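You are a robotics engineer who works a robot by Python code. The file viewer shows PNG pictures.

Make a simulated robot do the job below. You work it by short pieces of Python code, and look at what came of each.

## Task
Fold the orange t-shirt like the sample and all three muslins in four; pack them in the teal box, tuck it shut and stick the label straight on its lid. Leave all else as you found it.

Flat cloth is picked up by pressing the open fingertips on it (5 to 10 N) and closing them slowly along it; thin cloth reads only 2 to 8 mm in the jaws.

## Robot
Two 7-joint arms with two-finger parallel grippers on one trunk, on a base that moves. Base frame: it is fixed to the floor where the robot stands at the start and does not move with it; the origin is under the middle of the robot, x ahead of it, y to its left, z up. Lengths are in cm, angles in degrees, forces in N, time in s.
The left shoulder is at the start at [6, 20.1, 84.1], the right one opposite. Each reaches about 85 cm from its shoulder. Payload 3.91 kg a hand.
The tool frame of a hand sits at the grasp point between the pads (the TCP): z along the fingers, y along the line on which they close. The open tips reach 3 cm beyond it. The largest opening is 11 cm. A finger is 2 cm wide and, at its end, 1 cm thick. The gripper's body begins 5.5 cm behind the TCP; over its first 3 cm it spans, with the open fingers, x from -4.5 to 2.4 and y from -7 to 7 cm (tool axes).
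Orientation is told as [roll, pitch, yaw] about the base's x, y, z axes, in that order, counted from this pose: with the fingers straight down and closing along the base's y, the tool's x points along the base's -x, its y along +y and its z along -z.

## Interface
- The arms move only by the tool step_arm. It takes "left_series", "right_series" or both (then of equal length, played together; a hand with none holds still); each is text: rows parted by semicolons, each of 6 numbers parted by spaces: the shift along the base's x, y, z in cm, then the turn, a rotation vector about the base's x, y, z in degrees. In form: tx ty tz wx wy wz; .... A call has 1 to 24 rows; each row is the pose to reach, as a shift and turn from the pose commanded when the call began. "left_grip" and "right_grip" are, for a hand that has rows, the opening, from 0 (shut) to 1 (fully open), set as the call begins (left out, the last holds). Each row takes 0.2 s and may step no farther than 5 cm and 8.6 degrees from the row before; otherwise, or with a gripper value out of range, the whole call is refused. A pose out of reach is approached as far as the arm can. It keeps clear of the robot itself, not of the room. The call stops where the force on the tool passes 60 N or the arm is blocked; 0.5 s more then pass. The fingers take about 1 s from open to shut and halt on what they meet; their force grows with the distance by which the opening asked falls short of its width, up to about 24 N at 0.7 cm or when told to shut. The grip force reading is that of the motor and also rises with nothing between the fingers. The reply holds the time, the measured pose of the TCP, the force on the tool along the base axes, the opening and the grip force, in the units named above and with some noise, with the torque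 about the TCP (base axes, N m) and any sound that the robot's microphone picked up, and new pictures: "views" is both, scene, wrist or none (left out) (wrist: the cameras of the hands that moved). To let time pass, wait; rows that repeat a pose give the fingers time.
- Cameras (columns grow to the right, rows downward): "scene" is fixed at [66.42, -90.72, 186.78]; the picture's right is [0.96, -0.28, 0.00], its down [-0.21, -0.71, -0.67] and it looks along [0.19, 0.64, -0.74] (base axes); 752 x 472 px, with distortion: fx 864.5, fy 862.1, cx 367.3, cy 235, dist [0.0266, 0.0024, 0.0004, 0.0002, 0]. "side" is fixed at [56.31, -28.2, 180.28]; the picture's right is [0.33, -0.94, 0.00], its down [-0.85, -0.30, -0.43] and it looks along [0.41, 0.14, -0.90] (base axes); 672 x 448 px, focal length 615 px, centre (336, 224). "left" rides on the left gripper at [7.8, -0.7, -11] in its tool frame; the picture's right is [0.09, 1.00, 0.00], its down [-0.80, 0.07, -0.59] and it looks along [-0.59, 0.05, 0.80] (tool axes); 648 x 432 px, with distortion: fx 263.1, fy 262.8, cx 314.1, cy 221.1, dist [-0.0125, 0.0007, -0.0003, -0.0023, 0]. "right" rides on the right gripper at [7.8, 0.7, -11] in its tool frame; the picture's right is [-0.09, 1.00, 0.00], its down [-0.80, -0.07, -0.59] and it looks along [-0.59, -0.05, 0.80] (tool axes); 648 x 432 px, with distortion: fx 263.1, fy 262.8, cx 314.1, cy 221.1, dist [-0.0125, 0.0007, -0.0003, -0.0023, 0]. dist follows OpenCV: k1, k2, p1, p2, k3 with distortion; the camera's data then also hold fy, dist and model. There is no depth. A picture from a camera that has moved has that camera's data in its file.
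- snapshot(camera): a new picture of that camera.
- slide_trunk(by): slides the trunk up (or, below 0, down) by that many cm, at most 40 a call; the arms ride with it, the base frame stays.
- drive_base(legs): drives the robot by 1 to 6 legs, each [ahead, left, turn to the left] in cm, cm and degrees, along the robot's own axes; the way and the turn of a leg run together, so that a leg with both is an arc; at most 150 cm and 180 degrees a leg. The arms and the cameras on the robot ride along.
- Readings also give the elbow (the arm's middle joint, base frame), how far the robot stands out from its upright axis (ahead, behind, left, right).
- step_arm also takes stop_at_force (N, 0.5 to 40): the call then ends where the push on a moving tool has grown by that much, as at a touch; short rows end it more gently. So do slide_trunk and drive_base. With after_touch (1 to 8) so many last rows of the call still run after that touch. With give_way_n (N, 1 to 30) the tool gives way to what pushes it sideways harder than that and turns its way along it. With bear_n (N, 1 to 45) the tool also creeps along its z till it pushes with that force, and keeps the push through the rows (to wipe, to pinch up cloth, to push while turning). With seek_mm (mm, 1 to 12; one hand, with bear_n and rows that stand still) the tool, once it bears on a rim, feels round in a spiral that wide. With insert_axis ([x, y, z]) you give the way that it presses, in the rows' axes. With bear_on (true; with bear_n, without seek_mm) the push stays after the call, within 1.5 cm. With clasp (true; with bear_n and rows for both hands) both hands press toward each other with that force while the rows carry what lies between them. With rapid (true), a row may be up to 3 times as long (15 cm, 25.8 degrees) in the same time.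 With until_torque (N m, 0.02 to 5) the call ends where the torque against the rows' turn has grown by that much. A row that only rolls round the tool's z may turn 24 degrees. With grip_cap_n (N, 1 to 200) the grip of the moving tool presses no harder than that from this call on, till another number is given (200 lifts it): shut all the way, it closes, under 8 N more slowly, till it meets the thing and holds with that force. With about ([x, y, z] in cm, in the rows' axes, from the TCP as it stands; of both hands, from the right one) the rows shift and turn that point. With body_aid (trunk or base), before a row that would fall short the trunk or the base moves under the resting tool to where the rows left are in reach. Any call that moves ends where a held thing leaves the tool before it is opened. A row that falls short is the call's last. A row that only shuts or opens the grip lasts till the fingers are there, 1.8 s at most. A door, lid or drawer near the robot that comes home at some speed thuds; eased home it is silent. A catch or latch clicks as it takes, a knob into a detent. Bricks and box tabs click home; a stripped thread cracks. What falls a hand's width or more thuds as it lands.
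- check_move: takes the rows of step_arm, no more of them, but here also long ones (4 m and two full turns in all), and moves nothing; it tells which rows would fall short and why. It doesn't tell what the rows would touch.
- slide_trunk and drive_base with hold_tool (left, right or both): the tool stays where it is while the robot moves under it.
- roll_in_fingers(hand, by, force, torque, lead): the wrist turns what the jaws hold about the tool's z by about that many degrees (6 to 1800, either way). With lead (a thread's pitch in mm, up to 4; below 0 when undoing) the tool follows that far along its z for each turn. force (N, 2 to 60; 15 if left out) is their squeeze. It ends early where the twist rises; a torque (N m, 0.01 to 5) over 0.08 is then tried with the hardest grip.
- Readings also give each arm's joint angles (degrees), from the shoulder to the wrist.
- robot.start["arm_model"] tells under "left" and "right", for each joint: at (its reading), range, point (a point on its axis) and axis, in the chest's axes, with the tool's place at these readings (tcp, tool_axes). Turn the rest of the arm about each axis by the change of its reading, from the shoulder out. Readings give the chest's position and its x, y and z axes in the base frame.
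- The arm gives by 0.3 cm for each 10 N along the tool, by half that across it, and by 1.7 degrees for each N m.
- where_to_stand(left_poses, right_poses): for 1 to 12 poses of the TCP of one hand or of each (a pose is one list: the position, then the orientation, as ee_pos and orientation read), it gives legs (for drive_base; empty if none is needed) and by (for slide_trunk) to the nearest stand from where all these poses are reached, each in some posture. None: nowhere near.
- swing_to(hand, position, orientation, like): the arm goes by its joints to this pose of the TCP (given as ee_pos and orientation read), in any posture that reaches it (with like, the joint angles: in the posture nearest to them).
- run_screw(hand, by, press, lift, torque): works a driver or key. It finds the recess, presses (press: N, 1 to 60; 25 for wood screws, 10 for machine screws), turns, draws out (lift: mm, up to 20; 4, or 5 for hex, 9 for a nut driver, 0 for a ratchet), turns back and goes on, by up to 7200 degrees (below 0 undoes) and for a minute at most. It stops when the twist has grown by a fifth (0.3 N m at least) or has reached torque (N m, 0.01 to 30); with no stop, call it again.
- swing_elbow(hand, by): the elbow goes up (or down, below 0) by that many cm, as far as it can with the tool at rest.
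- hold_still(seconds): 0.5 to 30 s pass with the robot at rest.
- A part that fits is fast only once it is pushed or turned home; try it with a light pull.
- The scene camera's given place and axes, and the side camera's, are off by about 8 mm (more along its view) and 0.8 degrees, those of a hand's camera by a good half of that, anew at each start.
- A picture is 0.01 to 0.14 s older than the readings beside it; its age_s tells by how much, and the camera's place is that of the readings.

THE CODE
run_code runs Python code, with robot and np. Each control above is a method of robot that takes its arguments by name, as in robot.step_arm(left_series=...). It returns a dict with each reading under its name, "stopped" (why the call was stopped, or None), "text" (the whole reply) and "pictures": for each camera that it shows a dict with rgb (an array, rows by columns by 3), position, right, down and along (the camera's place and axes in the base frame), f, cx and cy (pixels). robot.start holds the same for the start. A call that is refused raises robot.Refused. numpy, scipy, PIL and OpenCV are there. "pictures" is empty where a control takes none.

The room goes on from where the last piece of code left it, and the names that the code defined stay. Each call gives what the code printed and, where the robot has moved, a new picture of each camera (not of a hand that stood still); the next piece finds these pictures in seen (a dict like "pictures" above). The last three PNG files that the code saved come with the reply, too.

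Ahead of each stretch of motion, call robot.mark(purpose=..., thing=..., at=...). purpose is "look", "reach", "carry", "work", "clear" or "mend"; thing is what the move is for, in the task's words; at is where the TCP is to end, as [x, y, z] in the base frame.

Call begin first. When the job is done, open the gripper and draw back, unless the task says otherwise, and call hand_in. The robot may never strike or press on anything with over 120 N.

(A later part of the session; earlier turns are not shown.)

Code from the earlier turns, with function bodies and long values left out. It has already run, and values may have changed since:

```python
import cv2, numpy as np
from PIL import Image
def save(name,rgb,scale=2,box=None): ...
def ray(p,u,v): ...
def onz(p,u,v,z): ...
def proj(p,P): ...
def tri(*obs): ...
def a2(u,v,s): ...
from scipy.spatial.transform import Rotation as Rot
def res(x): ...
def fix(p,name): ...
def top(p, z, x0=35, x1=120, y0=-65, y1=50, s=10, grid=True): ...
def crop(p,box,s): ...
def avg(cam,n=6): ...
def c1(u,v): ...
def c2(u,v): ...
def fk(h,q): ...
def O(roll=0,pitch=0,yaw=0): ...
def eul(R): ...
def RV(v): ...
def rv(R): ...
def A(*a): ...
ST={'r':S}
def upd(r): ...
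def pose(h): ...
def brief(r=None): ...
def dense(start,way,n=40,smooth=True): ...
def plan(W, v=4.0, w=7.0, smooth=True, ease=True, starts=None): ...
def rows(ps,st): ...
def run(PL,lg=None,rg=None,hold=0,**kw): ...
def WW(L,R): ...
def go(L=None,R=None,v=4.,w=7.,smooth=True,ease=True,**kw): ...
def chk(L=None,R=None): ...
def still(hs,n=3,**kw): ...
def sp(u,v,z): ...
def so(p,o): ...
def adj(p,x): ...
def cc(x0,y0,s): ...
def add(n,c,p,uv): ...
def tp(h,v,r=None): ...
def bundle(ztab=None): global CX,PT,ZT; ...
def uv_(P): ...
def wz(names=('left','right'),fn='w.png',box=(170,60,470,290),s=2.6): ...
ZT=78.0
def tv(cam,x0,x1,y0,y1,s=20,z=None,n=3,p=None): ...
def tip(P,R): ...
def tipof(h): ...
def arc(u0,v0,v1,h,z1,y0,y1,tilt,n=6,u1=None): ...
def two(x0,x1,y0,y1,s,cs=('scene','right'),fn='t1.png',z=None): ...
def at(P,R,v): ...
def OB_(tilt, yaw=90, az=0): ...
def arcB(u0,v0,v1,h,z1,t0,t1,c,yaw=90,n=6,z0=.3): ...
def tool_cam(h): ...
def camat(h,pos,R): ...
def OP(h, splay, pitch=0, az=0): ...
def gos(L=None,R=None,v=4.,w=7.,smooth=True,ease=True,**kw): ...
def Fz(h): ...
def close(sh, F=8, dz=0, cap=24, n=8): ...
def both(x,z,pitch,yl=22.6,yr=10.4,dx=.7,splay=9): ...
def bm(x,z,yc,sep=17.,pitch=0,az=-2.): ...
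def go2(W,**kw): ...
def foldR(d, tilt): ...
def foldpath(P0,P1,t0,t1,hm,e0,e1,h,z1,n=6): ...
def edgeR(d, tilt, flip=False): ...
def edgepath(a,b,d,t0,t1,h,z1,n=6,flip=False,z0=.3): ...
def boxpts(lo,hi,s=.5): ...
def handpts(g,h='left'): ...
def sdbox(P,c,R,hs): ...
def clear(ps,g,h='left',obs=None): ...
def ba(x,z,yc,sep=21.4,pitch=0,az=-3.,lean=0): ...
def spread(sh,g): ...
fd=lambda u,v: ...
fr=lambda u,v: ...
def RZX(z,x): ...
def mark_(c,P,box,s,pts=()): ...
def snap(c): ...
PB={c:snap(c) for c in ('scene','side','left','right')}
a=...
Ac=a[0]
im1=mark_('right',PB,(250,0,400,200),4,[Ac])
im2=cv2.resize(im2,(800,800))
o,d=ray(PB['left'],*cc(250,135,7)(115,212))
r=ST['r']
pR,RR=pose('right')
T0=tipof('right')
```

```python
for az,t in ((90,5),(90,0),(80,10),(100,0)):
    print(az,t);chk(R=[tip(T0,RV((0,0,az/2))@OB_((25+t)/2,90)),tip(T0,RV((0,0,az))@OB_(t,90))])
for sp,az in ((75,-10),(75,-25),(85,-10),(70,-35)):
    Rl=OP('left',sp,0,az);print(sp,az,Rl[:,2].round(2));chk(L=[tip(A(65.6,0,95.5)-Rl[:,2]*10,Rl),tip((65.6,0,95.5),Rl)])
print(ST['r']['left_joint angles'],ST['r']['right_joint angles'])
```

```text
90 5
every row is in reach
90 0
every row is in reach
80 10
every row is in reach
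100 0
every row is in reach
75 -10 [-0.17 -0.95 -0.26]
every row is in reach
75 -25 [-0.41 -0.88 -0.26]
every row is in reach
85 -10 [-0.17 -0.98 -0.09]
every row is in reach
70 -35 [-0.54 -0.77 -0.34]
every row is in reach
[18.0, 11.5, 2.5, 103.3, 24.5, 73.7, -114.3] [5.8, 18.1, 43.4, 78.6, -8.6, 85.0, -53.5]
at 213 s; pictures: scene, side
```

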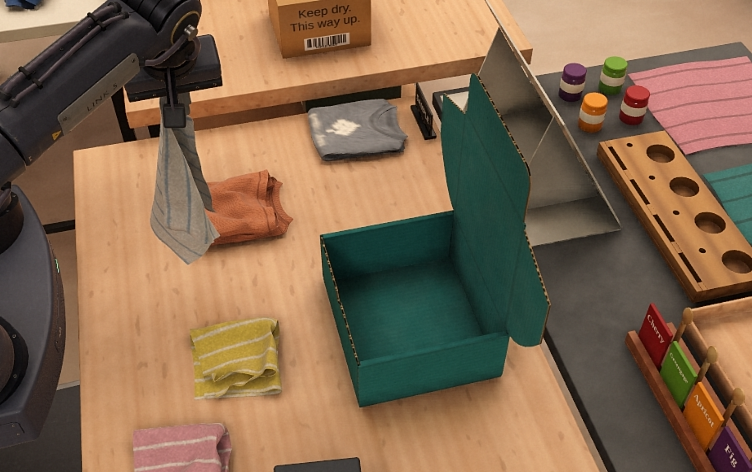

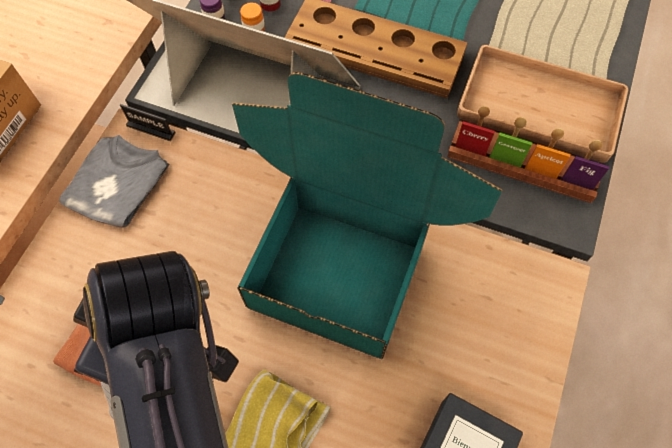

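```python
Rl=OP('left',75,0,-15)
PLg=A(66,0.5,95.3)-Rl[:,2]*11
robot.mark(purpose='reach',thing='white muslin, second corner',at=list(tip(PLg,Rl)[0].round(1)))
gos(L=[tip(PLg,Rl)],R=[tip(T0+A(0,0,.3),RV((0,0,80))@OB_(10,90))],v=3,w=6,lg=4.5,hold=4);brief()
PB={c:snap(c) for c in ('scene','side','left','right')}
Image.fromarray(np.hstack([crop(PB['scene'],(135,150,245,280),7),crop(PB['left'],(250,135,380,265),7)])).save('a.png')
```

```text
t 217.4 stopped: None
  l [69.51, 13.62, 98.91] [-0.8, -75.0, -104.6] F [-1.2, -1.3, -0.1] gap 4.52 gf 0.1 elb [50.8, 39.0, 123.5]
  r [66.48, -0.15, 118.23] [0.1, -10.1, 169.8] F [0.2, -0.4, -0.2] gap 0.17 gf 24.5 elb [49.9, -22.4, 127.9]
  > left joints allow a turn about the tool's z of: [120.0, -310.0]
  > right joints allow a turn about the tool's z of: [320.0, -50.0]
at 219 s; pictures: scene, right, left, side, a.png
```

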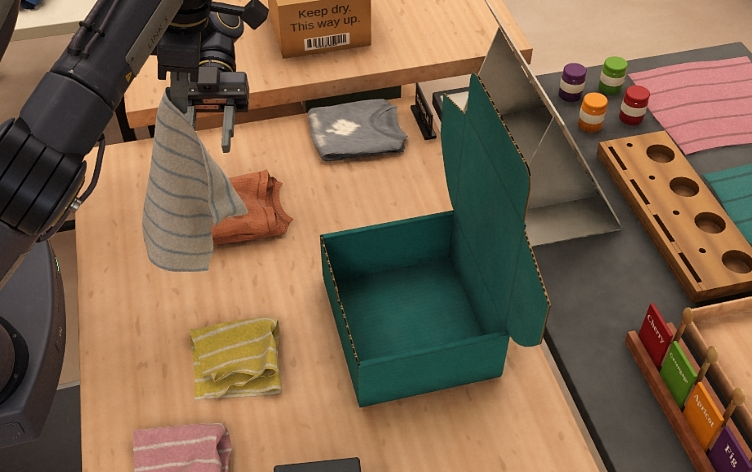

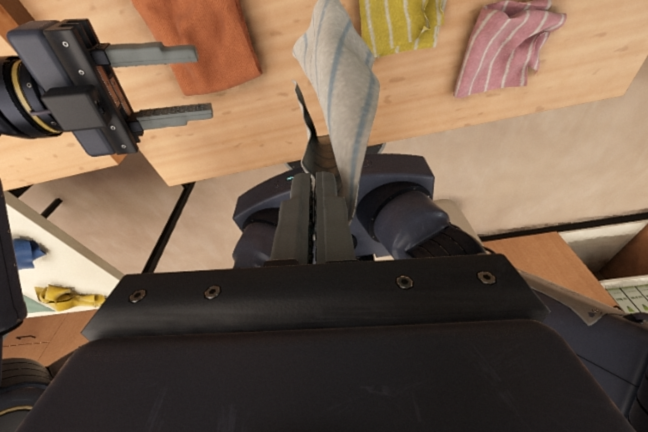

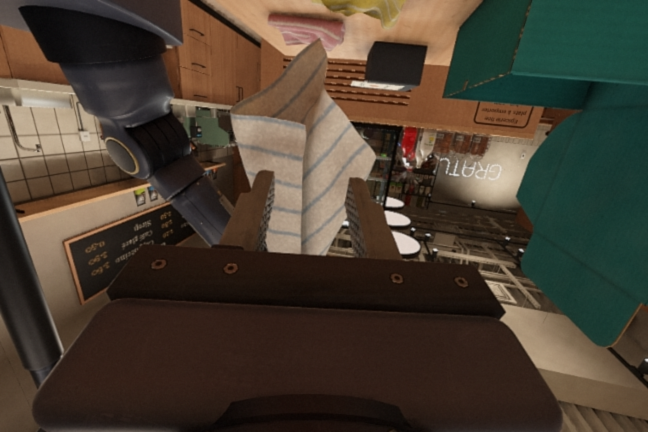

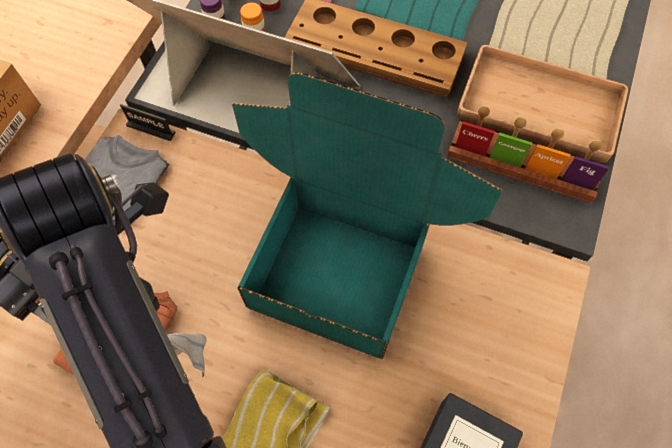

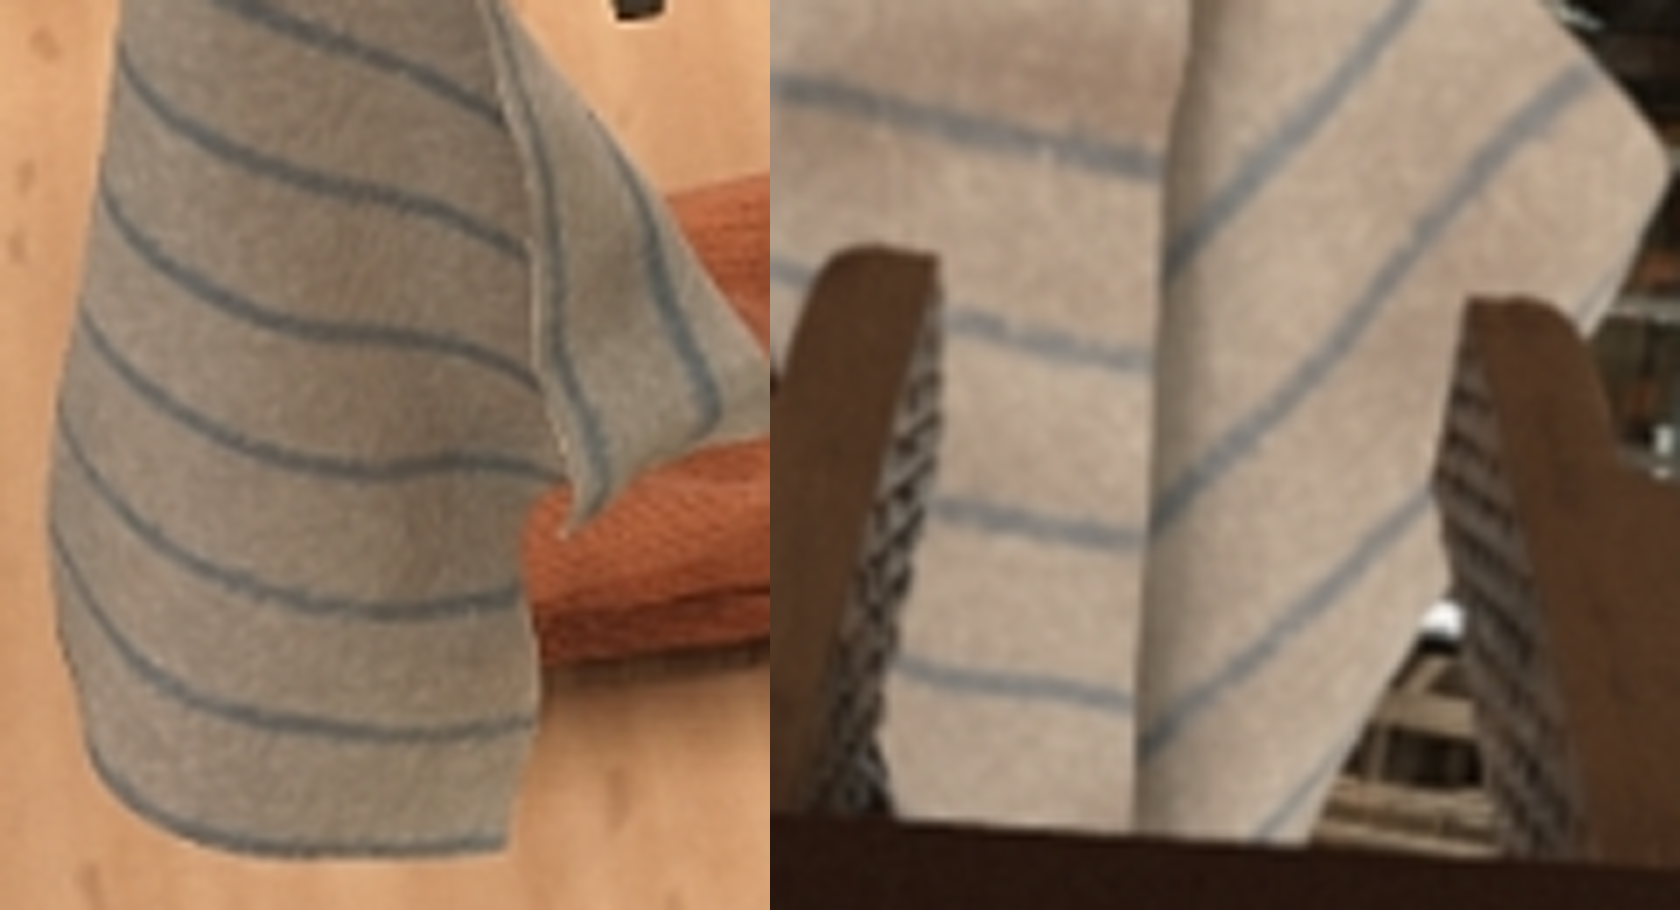

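```python
PB={c:snap(c) for c in ('scene','side','left','right')}
Image.fromarray(np.hstack([crop(PB['right'],(260,0,400,200),4.5),crop(PB['left'],(210,20,400,220),4.5)])).save('a.png')
Image.fromarray(np.hstack([crop(PB['scene'],(130,80,270,280),4.5),crop(PB['side'],(120,280,260,448),4.5*200/168)[:900]])).save('b.png')
```

```text
at 219 s; pictures: a.png, b.png
```

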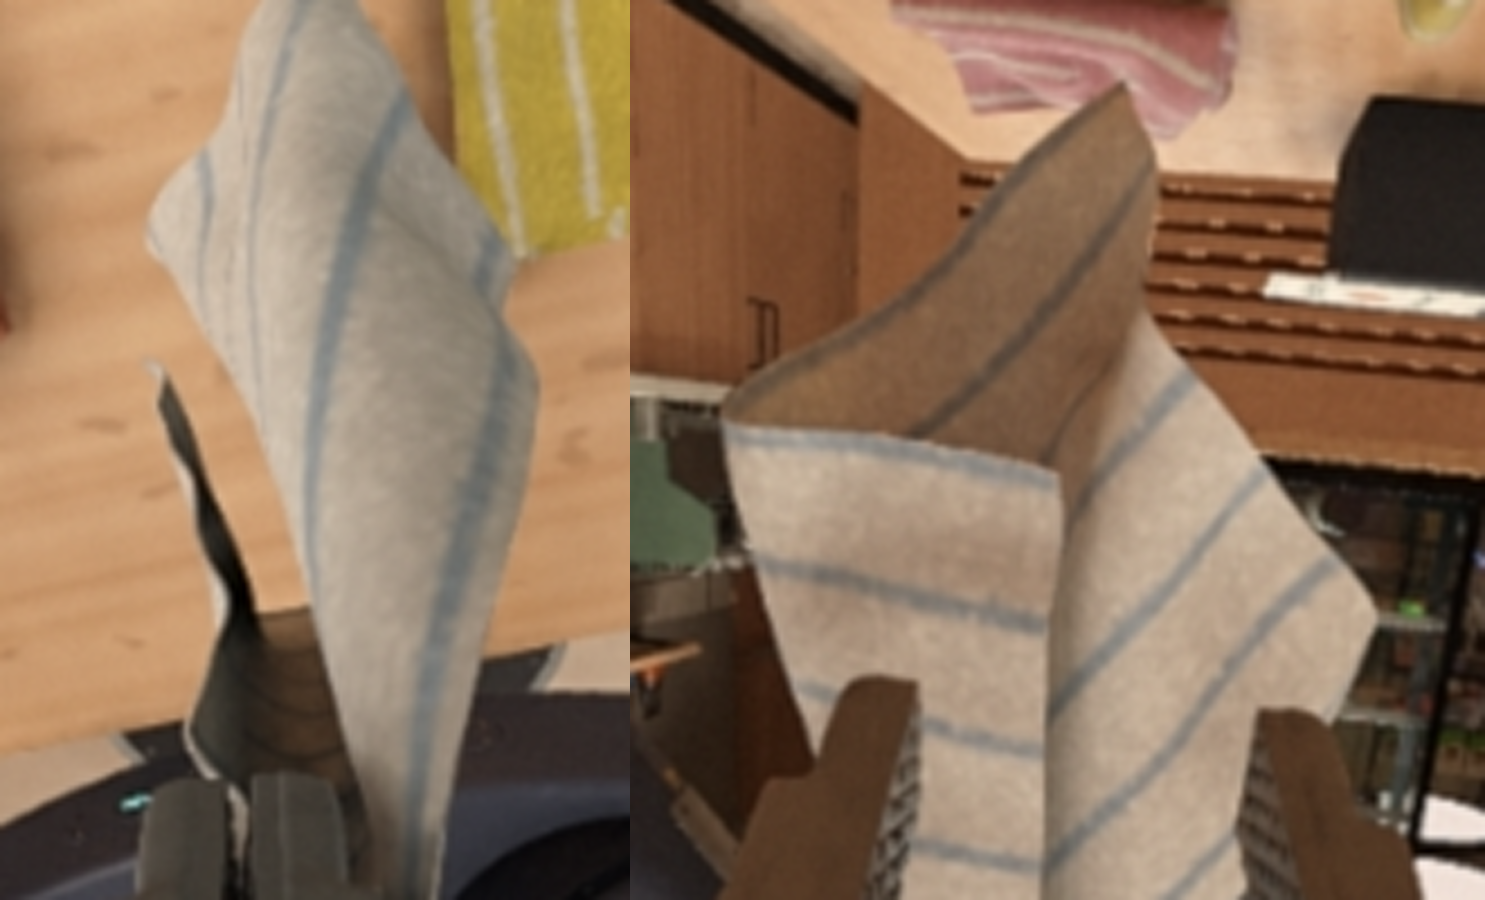

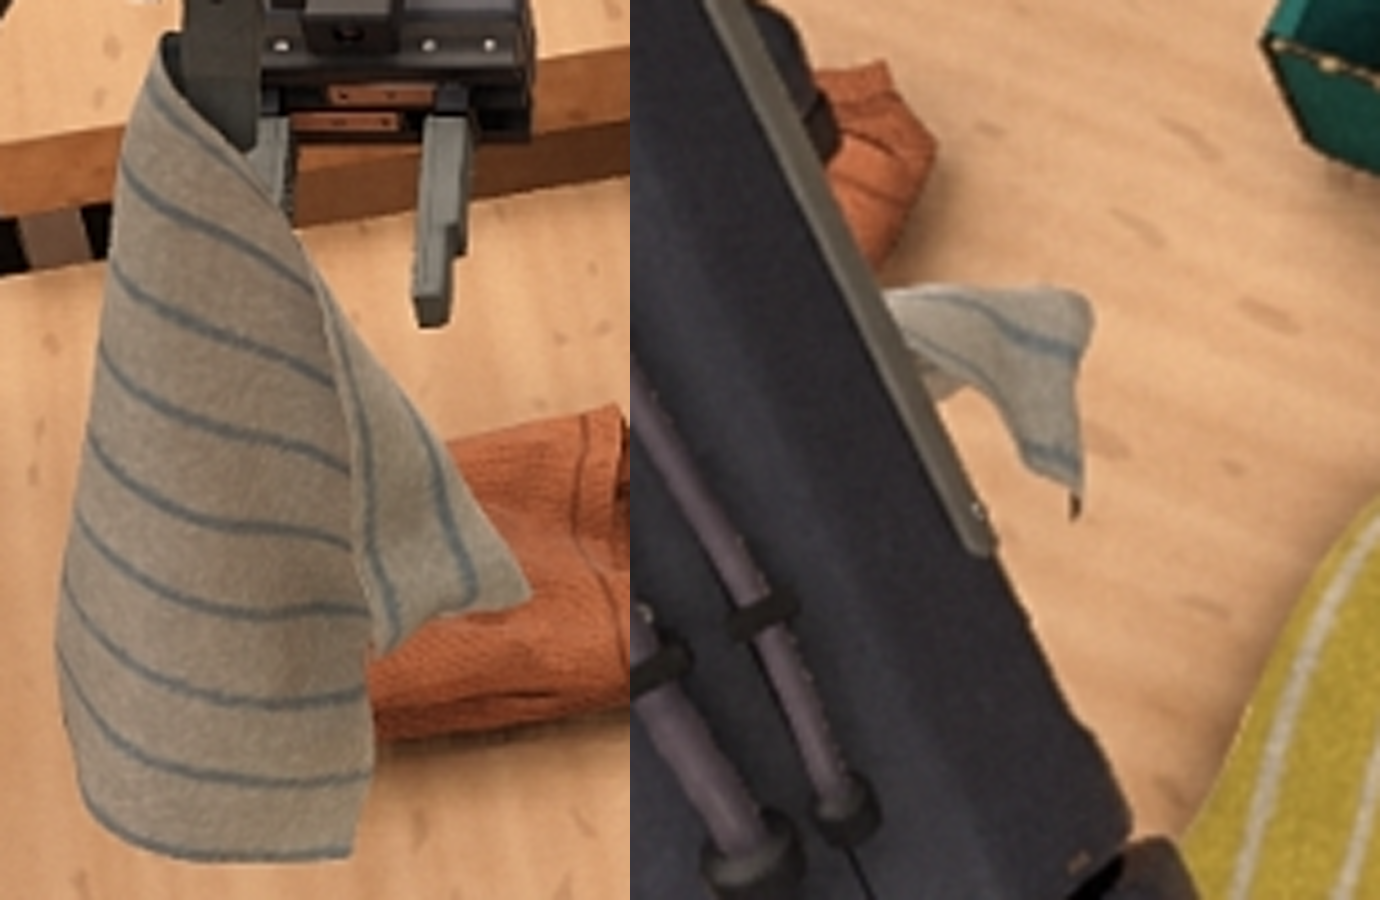

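```python
ims=[]
for k in range(3):
    upd(robot.hold_still(seconds=0.7))
    PB={c:snap(c) for c in ('scene','left','right')}
    ims.append(np.vstack([crop(PB['right'],(240,0,420,200),2.5),crop(PB['left'],(215,20,395,220),2.5)]))
Image.fromarray(np.hstack(ims)).save('a.png')
```

```text
at 222 s; pictures: scene, side, a.png
```

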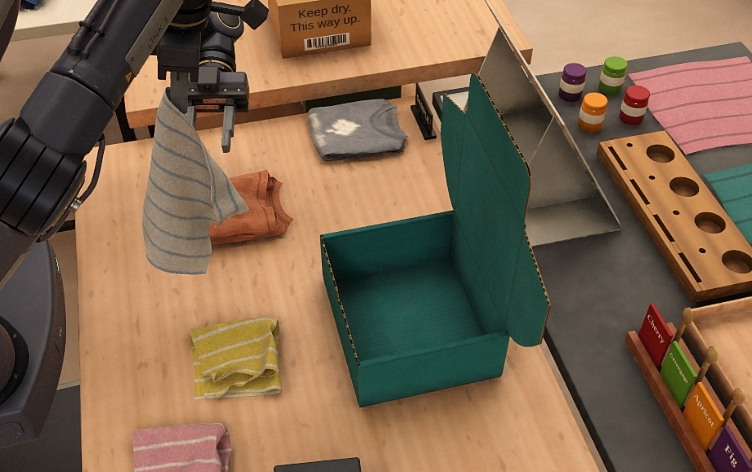

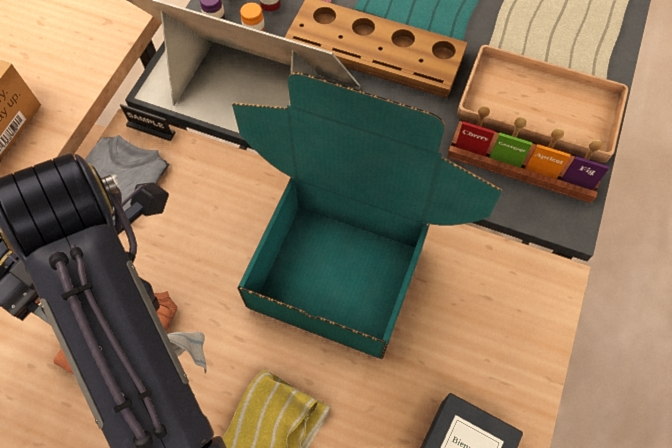

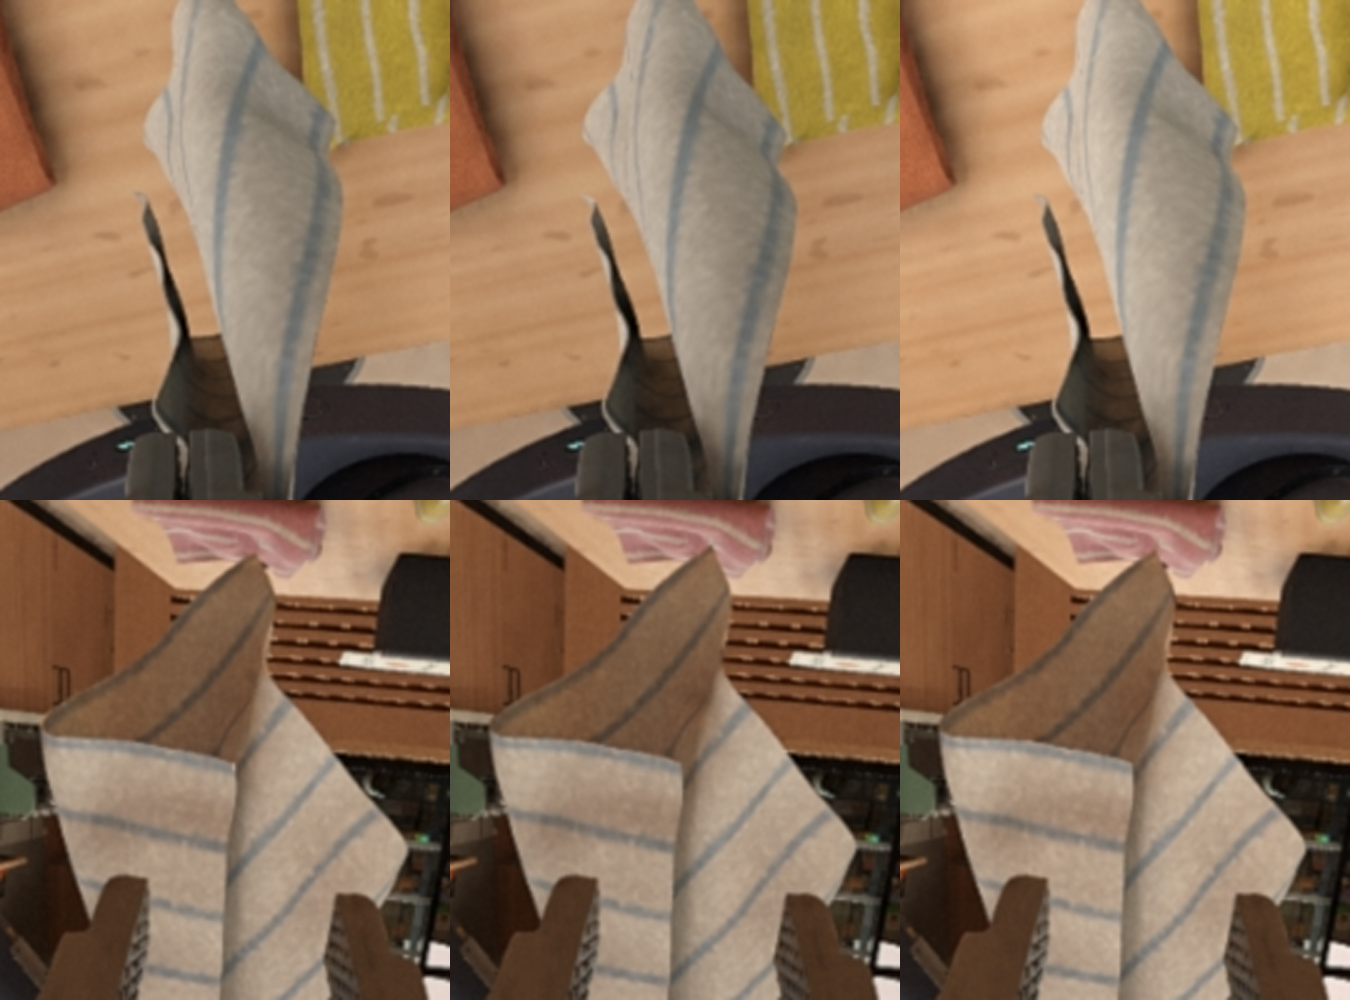

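```python
cr=cc(240,0,2.5);cl=cc(215,20,2.5)
a=tri((PB['right'],*cr(137,197)),(PB['left'],*cl(233,263)));print(a);Ac=a[0]
for uv in ((205,255),(170,247),(130,240),(80,236),(45,232)):
    o,d=ray(PB['left'],*cl(*uv))
    print(uv)
    for t in np.arange(20,32,1.5):
        X=o+d*t;print('  ',X.round(1),np.linalg.norm(X-Ac).round(1),((proj(PB['right'],X)[0]-[240,0]+.5)*2.5).round())
```

```text
(array([65.76,  2.19, 94.78]), [0.12, 0.12])
(205, 255)
   [66.6  7.8 94.4] 5.7 [ 19. 208.]
   [66.1  6.4 94.5] 4.2 [ 51. 210.]
   [65.7  4.9 94.5] 2.8 [ 83. 211.]
   [65.2  3.5 94.5] 1.5 [114. 213.]
   [64.8  2.1 94.6] 1.0 [146. 214.]
   [64.3  0.7 94.6] 2.1 [178. 216.]
   [63.9 -0.8 94.6] 3.5 [209. 217.]
   [63.4 -2.2 94.7] 5.0 [241. 219.]
(170, 247)
   [65.6  8.1 94.3] 6.0 [ 22. 229.]
   [65.1  6.7 94.3] 4.6 [ 53. 232.]
   [64.6  5.3 94.4] 3.4 [ 84. 235.]
   [64.1  3.9 94.4] 2.5 [115. 238.]
   [63.5  2.5 94.4] 2.3 [146. 241.]
   [63.   1.1 94.4] 3.0 [176. 243.]
   [62.5 -0.3 94.4] 4.1 [207. 246.]
   [62.  -1.7 94.5] 5.4 [237. 249.]
(130, 240)
   [64.6  8.5 94.2] 6.5 [ 23. 251.]
   [64.   7.2 94.2] 5.3 [ 54. 256.]
   [63.4  5.8 94.3] 4.3 [ 84. 260.]
   [62.8  4.4 94.3] 3.7 [114. 264.]
   [62.2  3.  94.3] 3.7 [144. 269.]
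   [61.6  1.7 94.3] 4.2 [173. 273.]
   [61.   0.3 94.3] 5.1 [202. 277.]
   [60.4 -1.1 94.3] 6.3 [231. 281.]
(80, 236)
   [63.4  9.1 94.2] 7.4 [ 23. 278.]
   [62.7  7.8 94.3] 6.4 [ 53. 284.]
   [62.   6.5 94.3] 5.7 [ 82. 290.]
   [61.3  5.1 94.3] 5.4 [111. 296.]
   [60.6  3.8 94.3] 5.4 [139. 302.]
   [59.9  2.5 94.3] 5.9 [167. 307.]
   [59.2  1.1 94.3] 6.6 [195. 313.]
   [58.6 -0.2 94.4] 7.6 [222. 319.]
(45, 232)
   [62.6  9.6 94.2] 8.1 [ 22. 295.]
   [61.8  8.3 94.2] 7.3 [ 51. 302.]
   [61.1  7.  94.3] 6.7 [ 80. 309.]
   [60.3  5.7 94.3] 6.5 [108. 315.]
   [59.6  4.4 94.3] 6.6 [135. 322.]
   [58.8  3.1 94.3] 7.0 [162. 329.]
   [58.1  1.8 94.3] 7.7 [189. 335.]
   [57.3  0.5 94.3] 8.6 [215. 342.]
at 222 s; pictures: none, as the robot has not moved
```

```python
PB['side']=snap('side')
print('E',tri((PB['left'],*cl(403,345)),(PB['scene'],247,210),(PB['side'],206,335)))
print('V',tri((PB['left'],*cl(270,175)),(PB['right'],*cr(143,130))))
print('D',tri((PB['left'],*cl(260,52)),(PB['scene'],207,273)))
print('C',tri((PB['scene'],213,224),(PB['side'],204,373)))
for sp,az in ((85,-45),(85,-55),(75,-60),(65,-60),(60,-75)):
    Rl=OP('left',sp,0,az);print(sp,az,Rl[:,2].round(2));chk(L=[tip(A(64,2,95.8)-Rl[:,2]*7,Rl),tip((64,2,95.8),Rl)])
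```

```text
E (array([72.36, -3.57, 97.68]), [0.11, 0.22, 0.15])
V (array([67.12,  1.52, 91.62]), [0.3, 0.3])
D (array([64.84, -3.75, 86.68]), [0.06, 0.06])
C (array([67.27, -6.03, 99.15]), [0.08, 0.08])
85 -45 [-0.7  -0.7  -0.09]
every row is in reach
85 -55 [-0.82 -0.57 -0.09]
every row is in reach
75 -60 [-0.84 -0.48 -0.26]
left hand would fall short: row 1 (row 1: joint 6 at its end (1 is at the shoulder); short by 0.4 cm and 2.0 degrees; another posture of the arm reaches the last pose; with body_aid the robot looks for a place from which the rows are in reach)
65 -60 [-0.78 -0.45 -0.42]
every row is in reach
60 -75 [-0.84 -0.22 -0.5 ]
left hand would fall short: row 1, 2 (row 1: joint 6 at its end (1 is at the shoulder); short by 1.9 cm and 12.0 degrees; another posture of the arm reaches the last pose; with body_aid the robot looks for a place from which the rows are in reach)
at 222 s; pictures: scene, side
```

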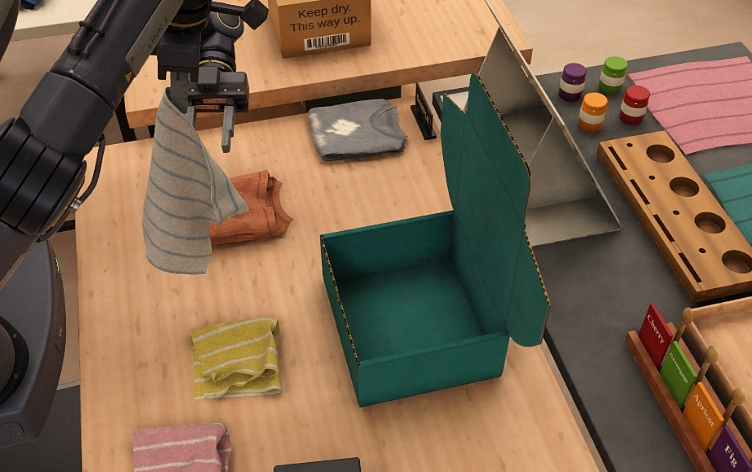

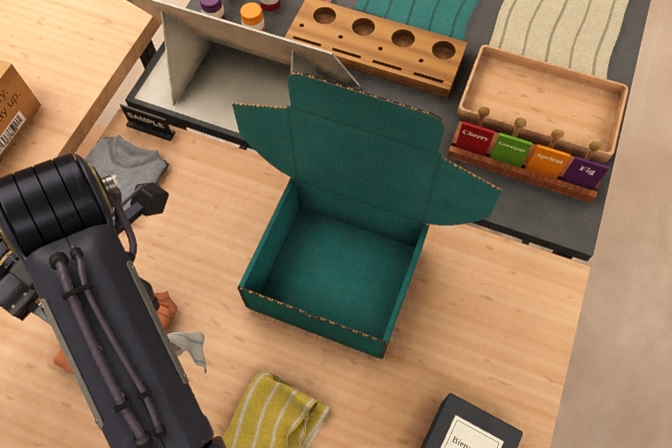

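```python
PB['right']=fix(avg('right',3),'right');PB['left']=fix(avg('left',3),'left')
im=crop(PB['right'],(260,20,380,180),6).copy()
for x in np.arange(62,71,1.):
    for y in np.arange(-3,4.1,1.):
        u,v=proj(PB['right'],(x,y,96))[0];c=(int((u-260+.5)*6),int((v-20+.5)*6))
        cv2.circle(im,c,3 if (x%2 or y%2) else 5,(255,0,0) if y!=0 else (0,0,255),-1)
        if y==-3: cv2.putText(im,'%d'%x,(c[0]+8,c[1]),0,.6,(0,0,0),2)
im2=crop(PB['left'],(250,60,370,220),6).copy()
for x in np.arange(62,71,1.):
    u,v=proj(PB['left'],(x,0,96))[0];c=(int((u-250+.5)*6),int((v-60+.5)*6));cv2.circle(im2,c,4,(255,0,0),-1);cv2.putText(im2,'%d'%x,(c[0]-10,c[1]-10),0,.6,(0,0,0),2)
Image.fromarray(np.hstack([im,im2])).save('a.png')
```

```text
at 222 s; pictures: a.png
```

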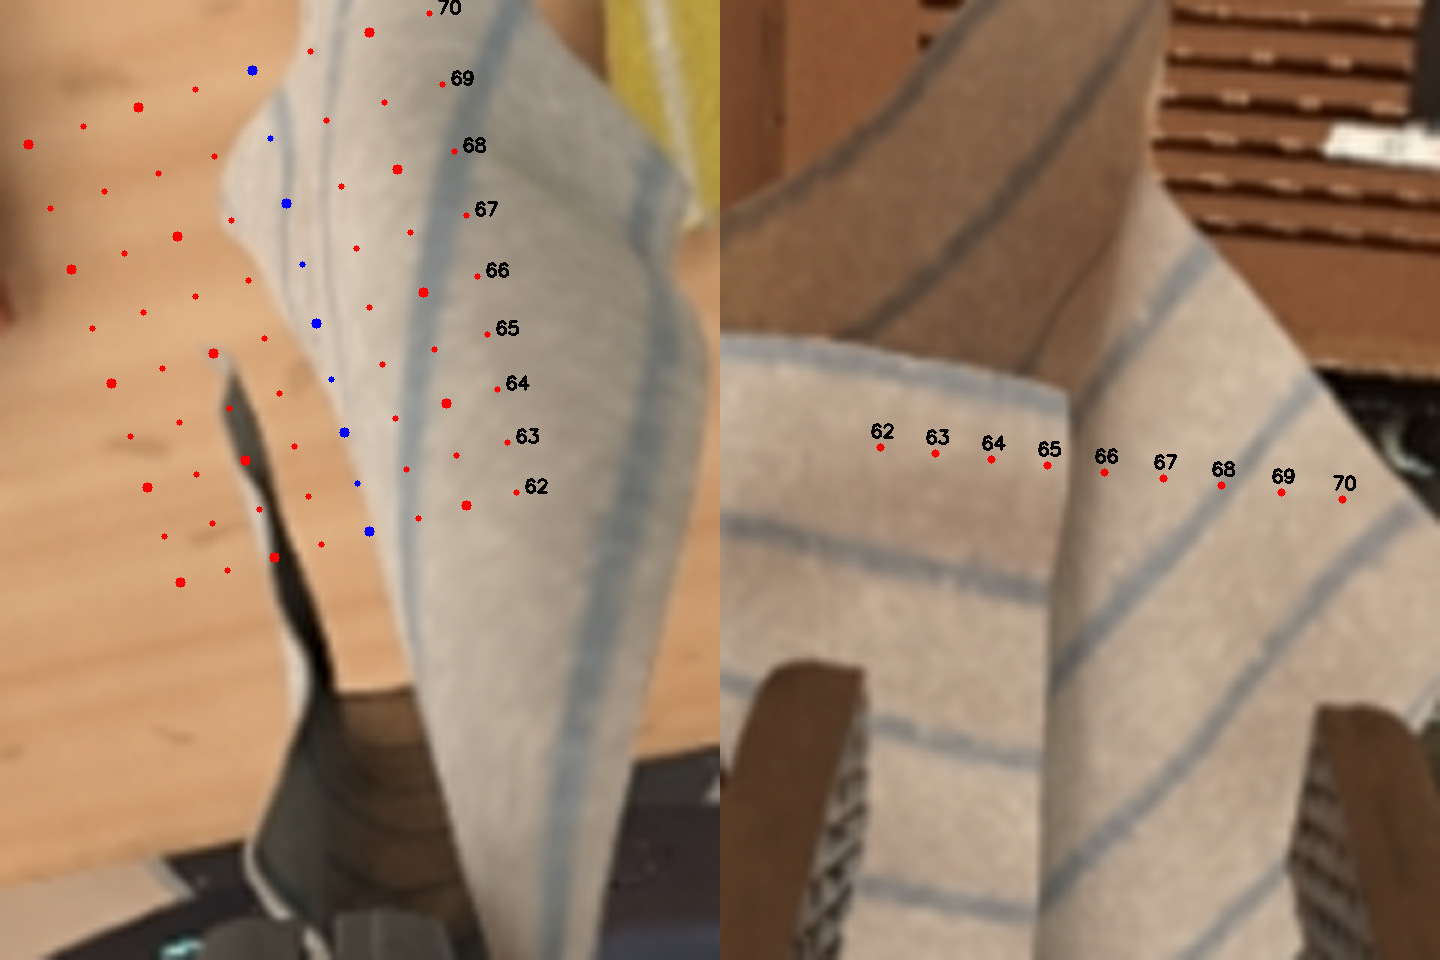

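```python
Rl=OP('left',85,0,-54);u=Rl[:,2];nn=A(-u[1]*-1,0,0)
nn=np.cross(A(0,0,1),u);nn/=np.linalg.norm(nn);nn=nn if nn[1]>0 else -nn;print(u,nn)
Eg=A(65.6,1.95,95.9);g=3.6
Cl=Eg+nn*(g/2-.35)
robot.mark(purpose='reach',thing='white muslin, second corner',at=list(tip(Cl+u*2.6,Rl)[0].round(1)))
gos(L=[tip(Cl-u*6+A(0,1,.3),OP('left',82,0,-42)),tip(Cl-u*2.5,Rl)],v=3,w=6,lg=g,hold=1);brief()
PB={c:snap(c) for c in ('left','right')}
Image.fromarray(np.hstack([crop(PB['right'],(220,0,380,180),5),crop(PB['left'],(230,80,390,260),5)])).save('a.png')
```

```text
[-0.81 -0.59 -0.09] [-0.59  0.81 -0.  ]
t 223.9 stopped: None
  l [69.21, 6.29, 96.39] [2.1, -85.2, -145.9] F [-1.3, -0.8, 0.2] gap 3.63 gf 0.1 elb [61.0, 30.9, 113.1]
  r [66.47, -0.18, 118.23] [0.1, -10.1, 169.8] F [0.2, -0.4, -0.4] gap 0.17 gf 23.9 elb [49.9, -22.4, 127.9]
  > left joints allow a turn about the tool's z of: [100.0, -300.0]
at 224 s; pictures: scene, left, side, a.png
```

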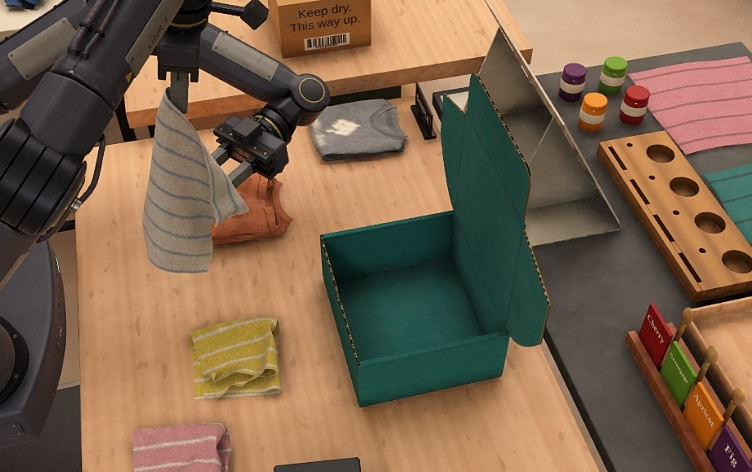

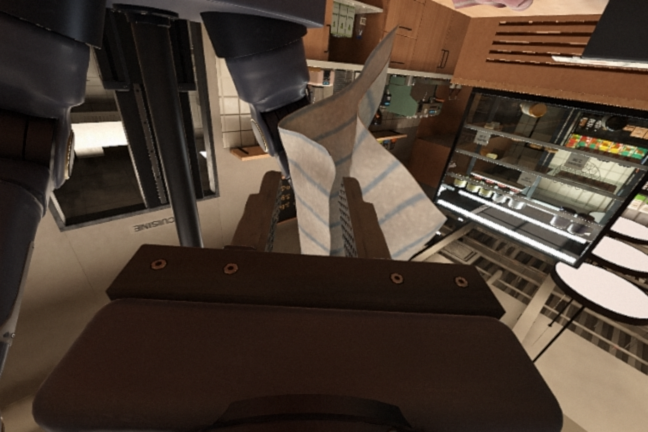

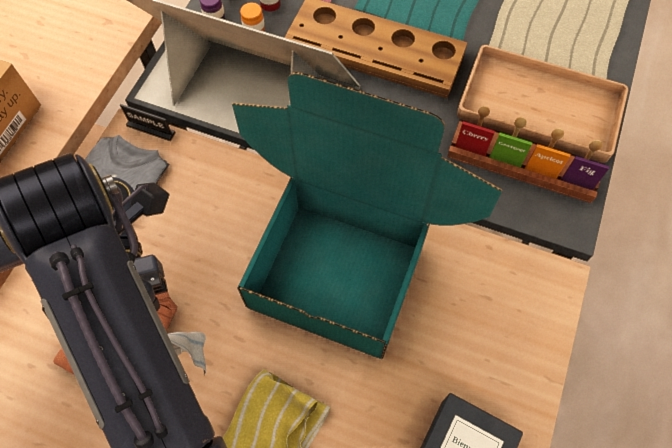

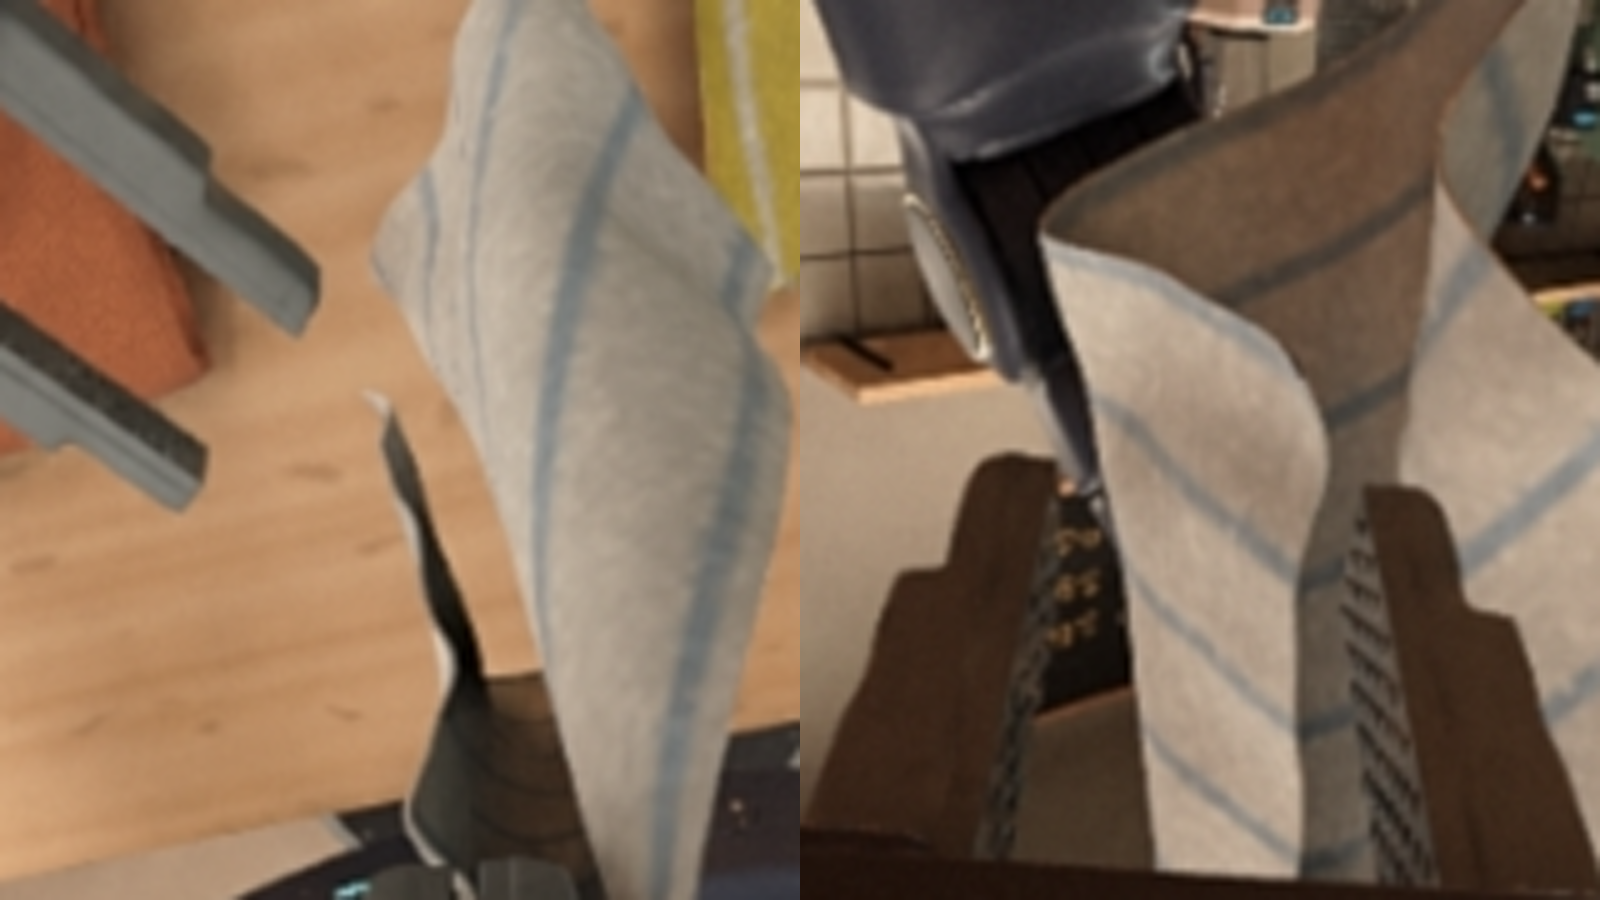

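```python
gos(L=[tip(Cl+u*.5,Rl),tip(Cl+u*2.7+nn*.45,Rl)],v=1.6,hold=1)
PB={c:snap(c) for c in ('left','right')}
im1=np.hstack([crop(PB['right'],(220,0,380,180),3),crop(PB['left'],(230,80,390,260),3)])
p,R=pose('left')
run({'left':[(p-nn*.8*f,R) for f in (.1,.4,.7,1,1,1,1)]},lg=0,grip_cap_n=24);brief()
PB={c:snap(c) for c in ('left','right')}
Image.fromarray(np.vstack([im1,np.hstack([crop(PB['right'],(220,0,380,180),3),crop(PB['left'],(230,80,390,260),3)])])).save('a.png')
```

```text
t 228.6 stopped: None
  l [65.06, 2.99, 95.88] [-2.0, -84.9, -142.2] F [-1.5, -0.5, 0.1] gap 0.18 gf 24.0 elb [60.3, 30.1, 115.2]
  r [66.47, -0.19, 118.23] [0.1, -10.1, 169.8] F [0.2, -0.5, -0.4] gap 0.17 gf 23.9 elb [49.9, -22.4, 127.9]
  > left joints allow a turn about the tool's z of: [110.0, -310.0]
at 229 s; pictures: scene, left, side, a.png
```

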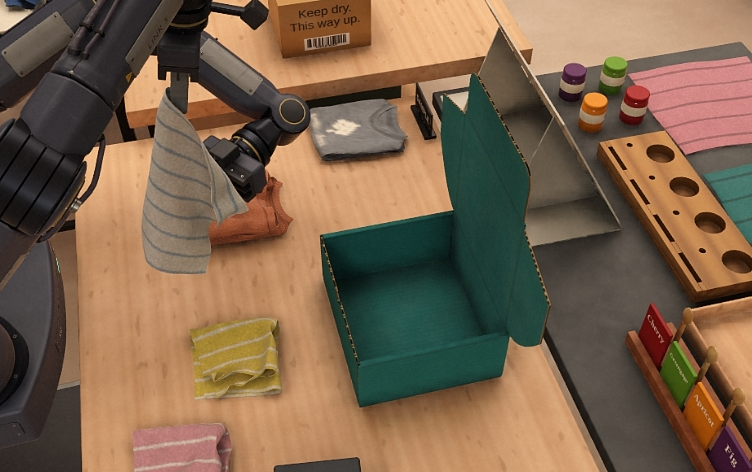

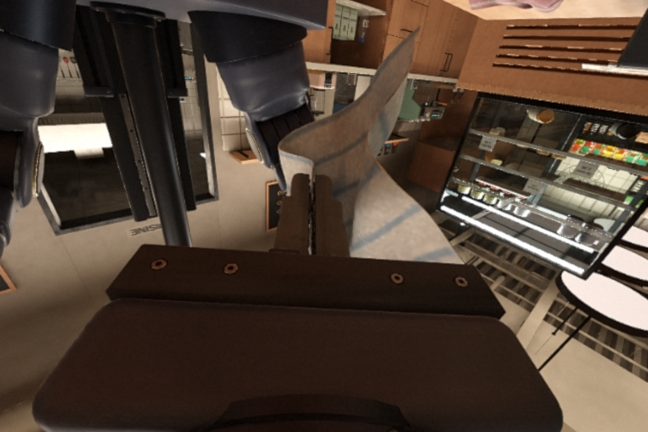

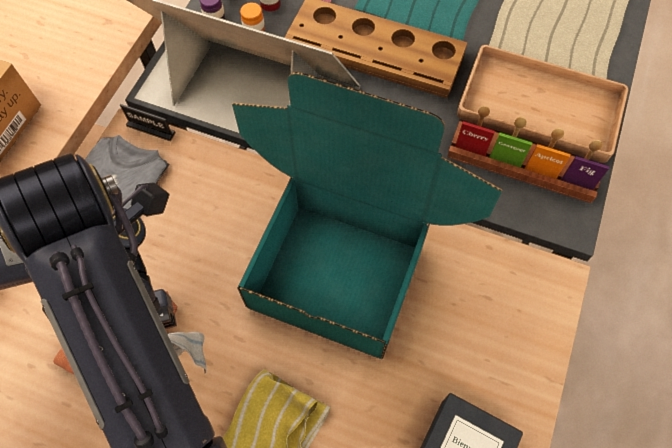

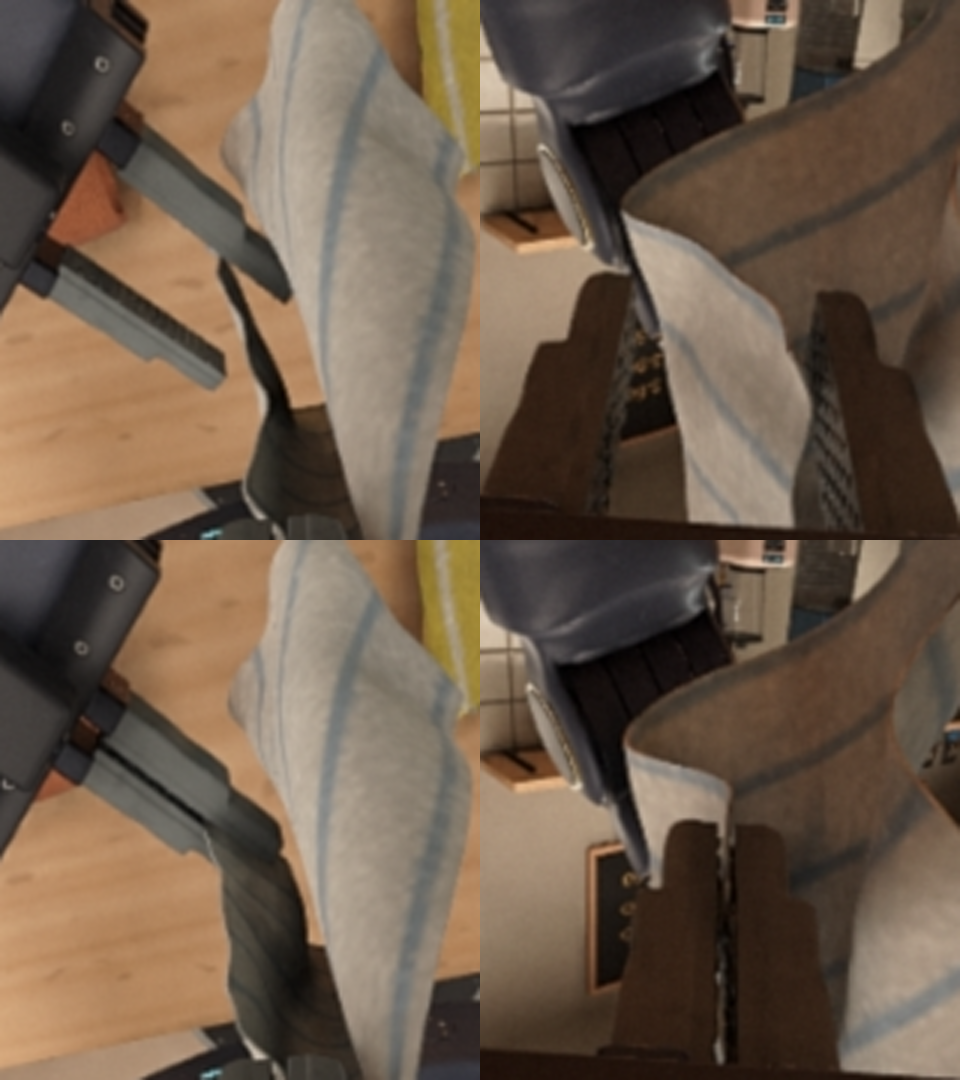

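```python
TL=tipof('left');TR=tipof('right');print(TL,TR,np.linalg.norm(TL-TR))
def RRw(splay,pitch=0,az=0): return RV((0,0,az))@RV((0,pitch,0))@RV((splay,0,0))@O(yaw=180)
def bw(x,z,yc,sep=19.2,pitch=0,az=0.,dzl=0.,sr=18,sl=5,dxl=0):
    d=RV((0,0,az))@A(0,sep/2,0)
    return tip(A(x+dxl,yc,ZT+z+dzl)+d,OP('left',sl,pitch,az)),tip(A(x,yc,ZT+z)-d,RRw(sr,pitch,az))
W=[]
TR1=A(60,-1.6,ZT+29)
from scipy.spatial.transform import Slerp
sR=Slerp([0,1],Rot.from_matrix([pose('right')[1],RRw(18)]))
for f in (.25,.5,.75):
    ph=np.radians(90*f);tr=TR+(TR1-TR)*f
    tl=tr+A(-2.5*(1-f),18.6*np.sin(ph),-18.6*np.cos(ph))
    W.append((tip(tl,OP('left',85-80*f,0,-54*(1-f)**1.5)),tip(tr,sR(f).as_matrix())))
W.append(bw(60,29,8,19.0,dzl=-.8))
robot.mark(purpose='work',thing='white muslin, spread it',at=list(W[-1][0][0].round(1)))
go2(W,v=3,w=6,hold=3,grip_cap_n=200);brief()
```

```text
[62.64  1.24 95.61] [ 65.95  -0.1  115.28] 19.98578130642197
t 233.0 stopped: None
  l [60.08, 17.75, 109.2] [0.2, -4.7, -90.2] F [-0.3, -0.7, -0.6] gap 0.18 gf 23.9 elb [33.0, 35.1, 133.1]
  r [59.95, -2.39, 109.75] [-18.1, -0.2, -179.8] F [0.3, 0.0, -0.1] gap 0.17 gf 23.9 elb [37.1, -30.0, 131.1]
  > left joints allow a turn about the tool's z of: [110.0, -230.0]
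  > right joints allow a turn about the tool's z of: [320.0, -80.0]
at 233 s; pictures: scene, right, left, side
```

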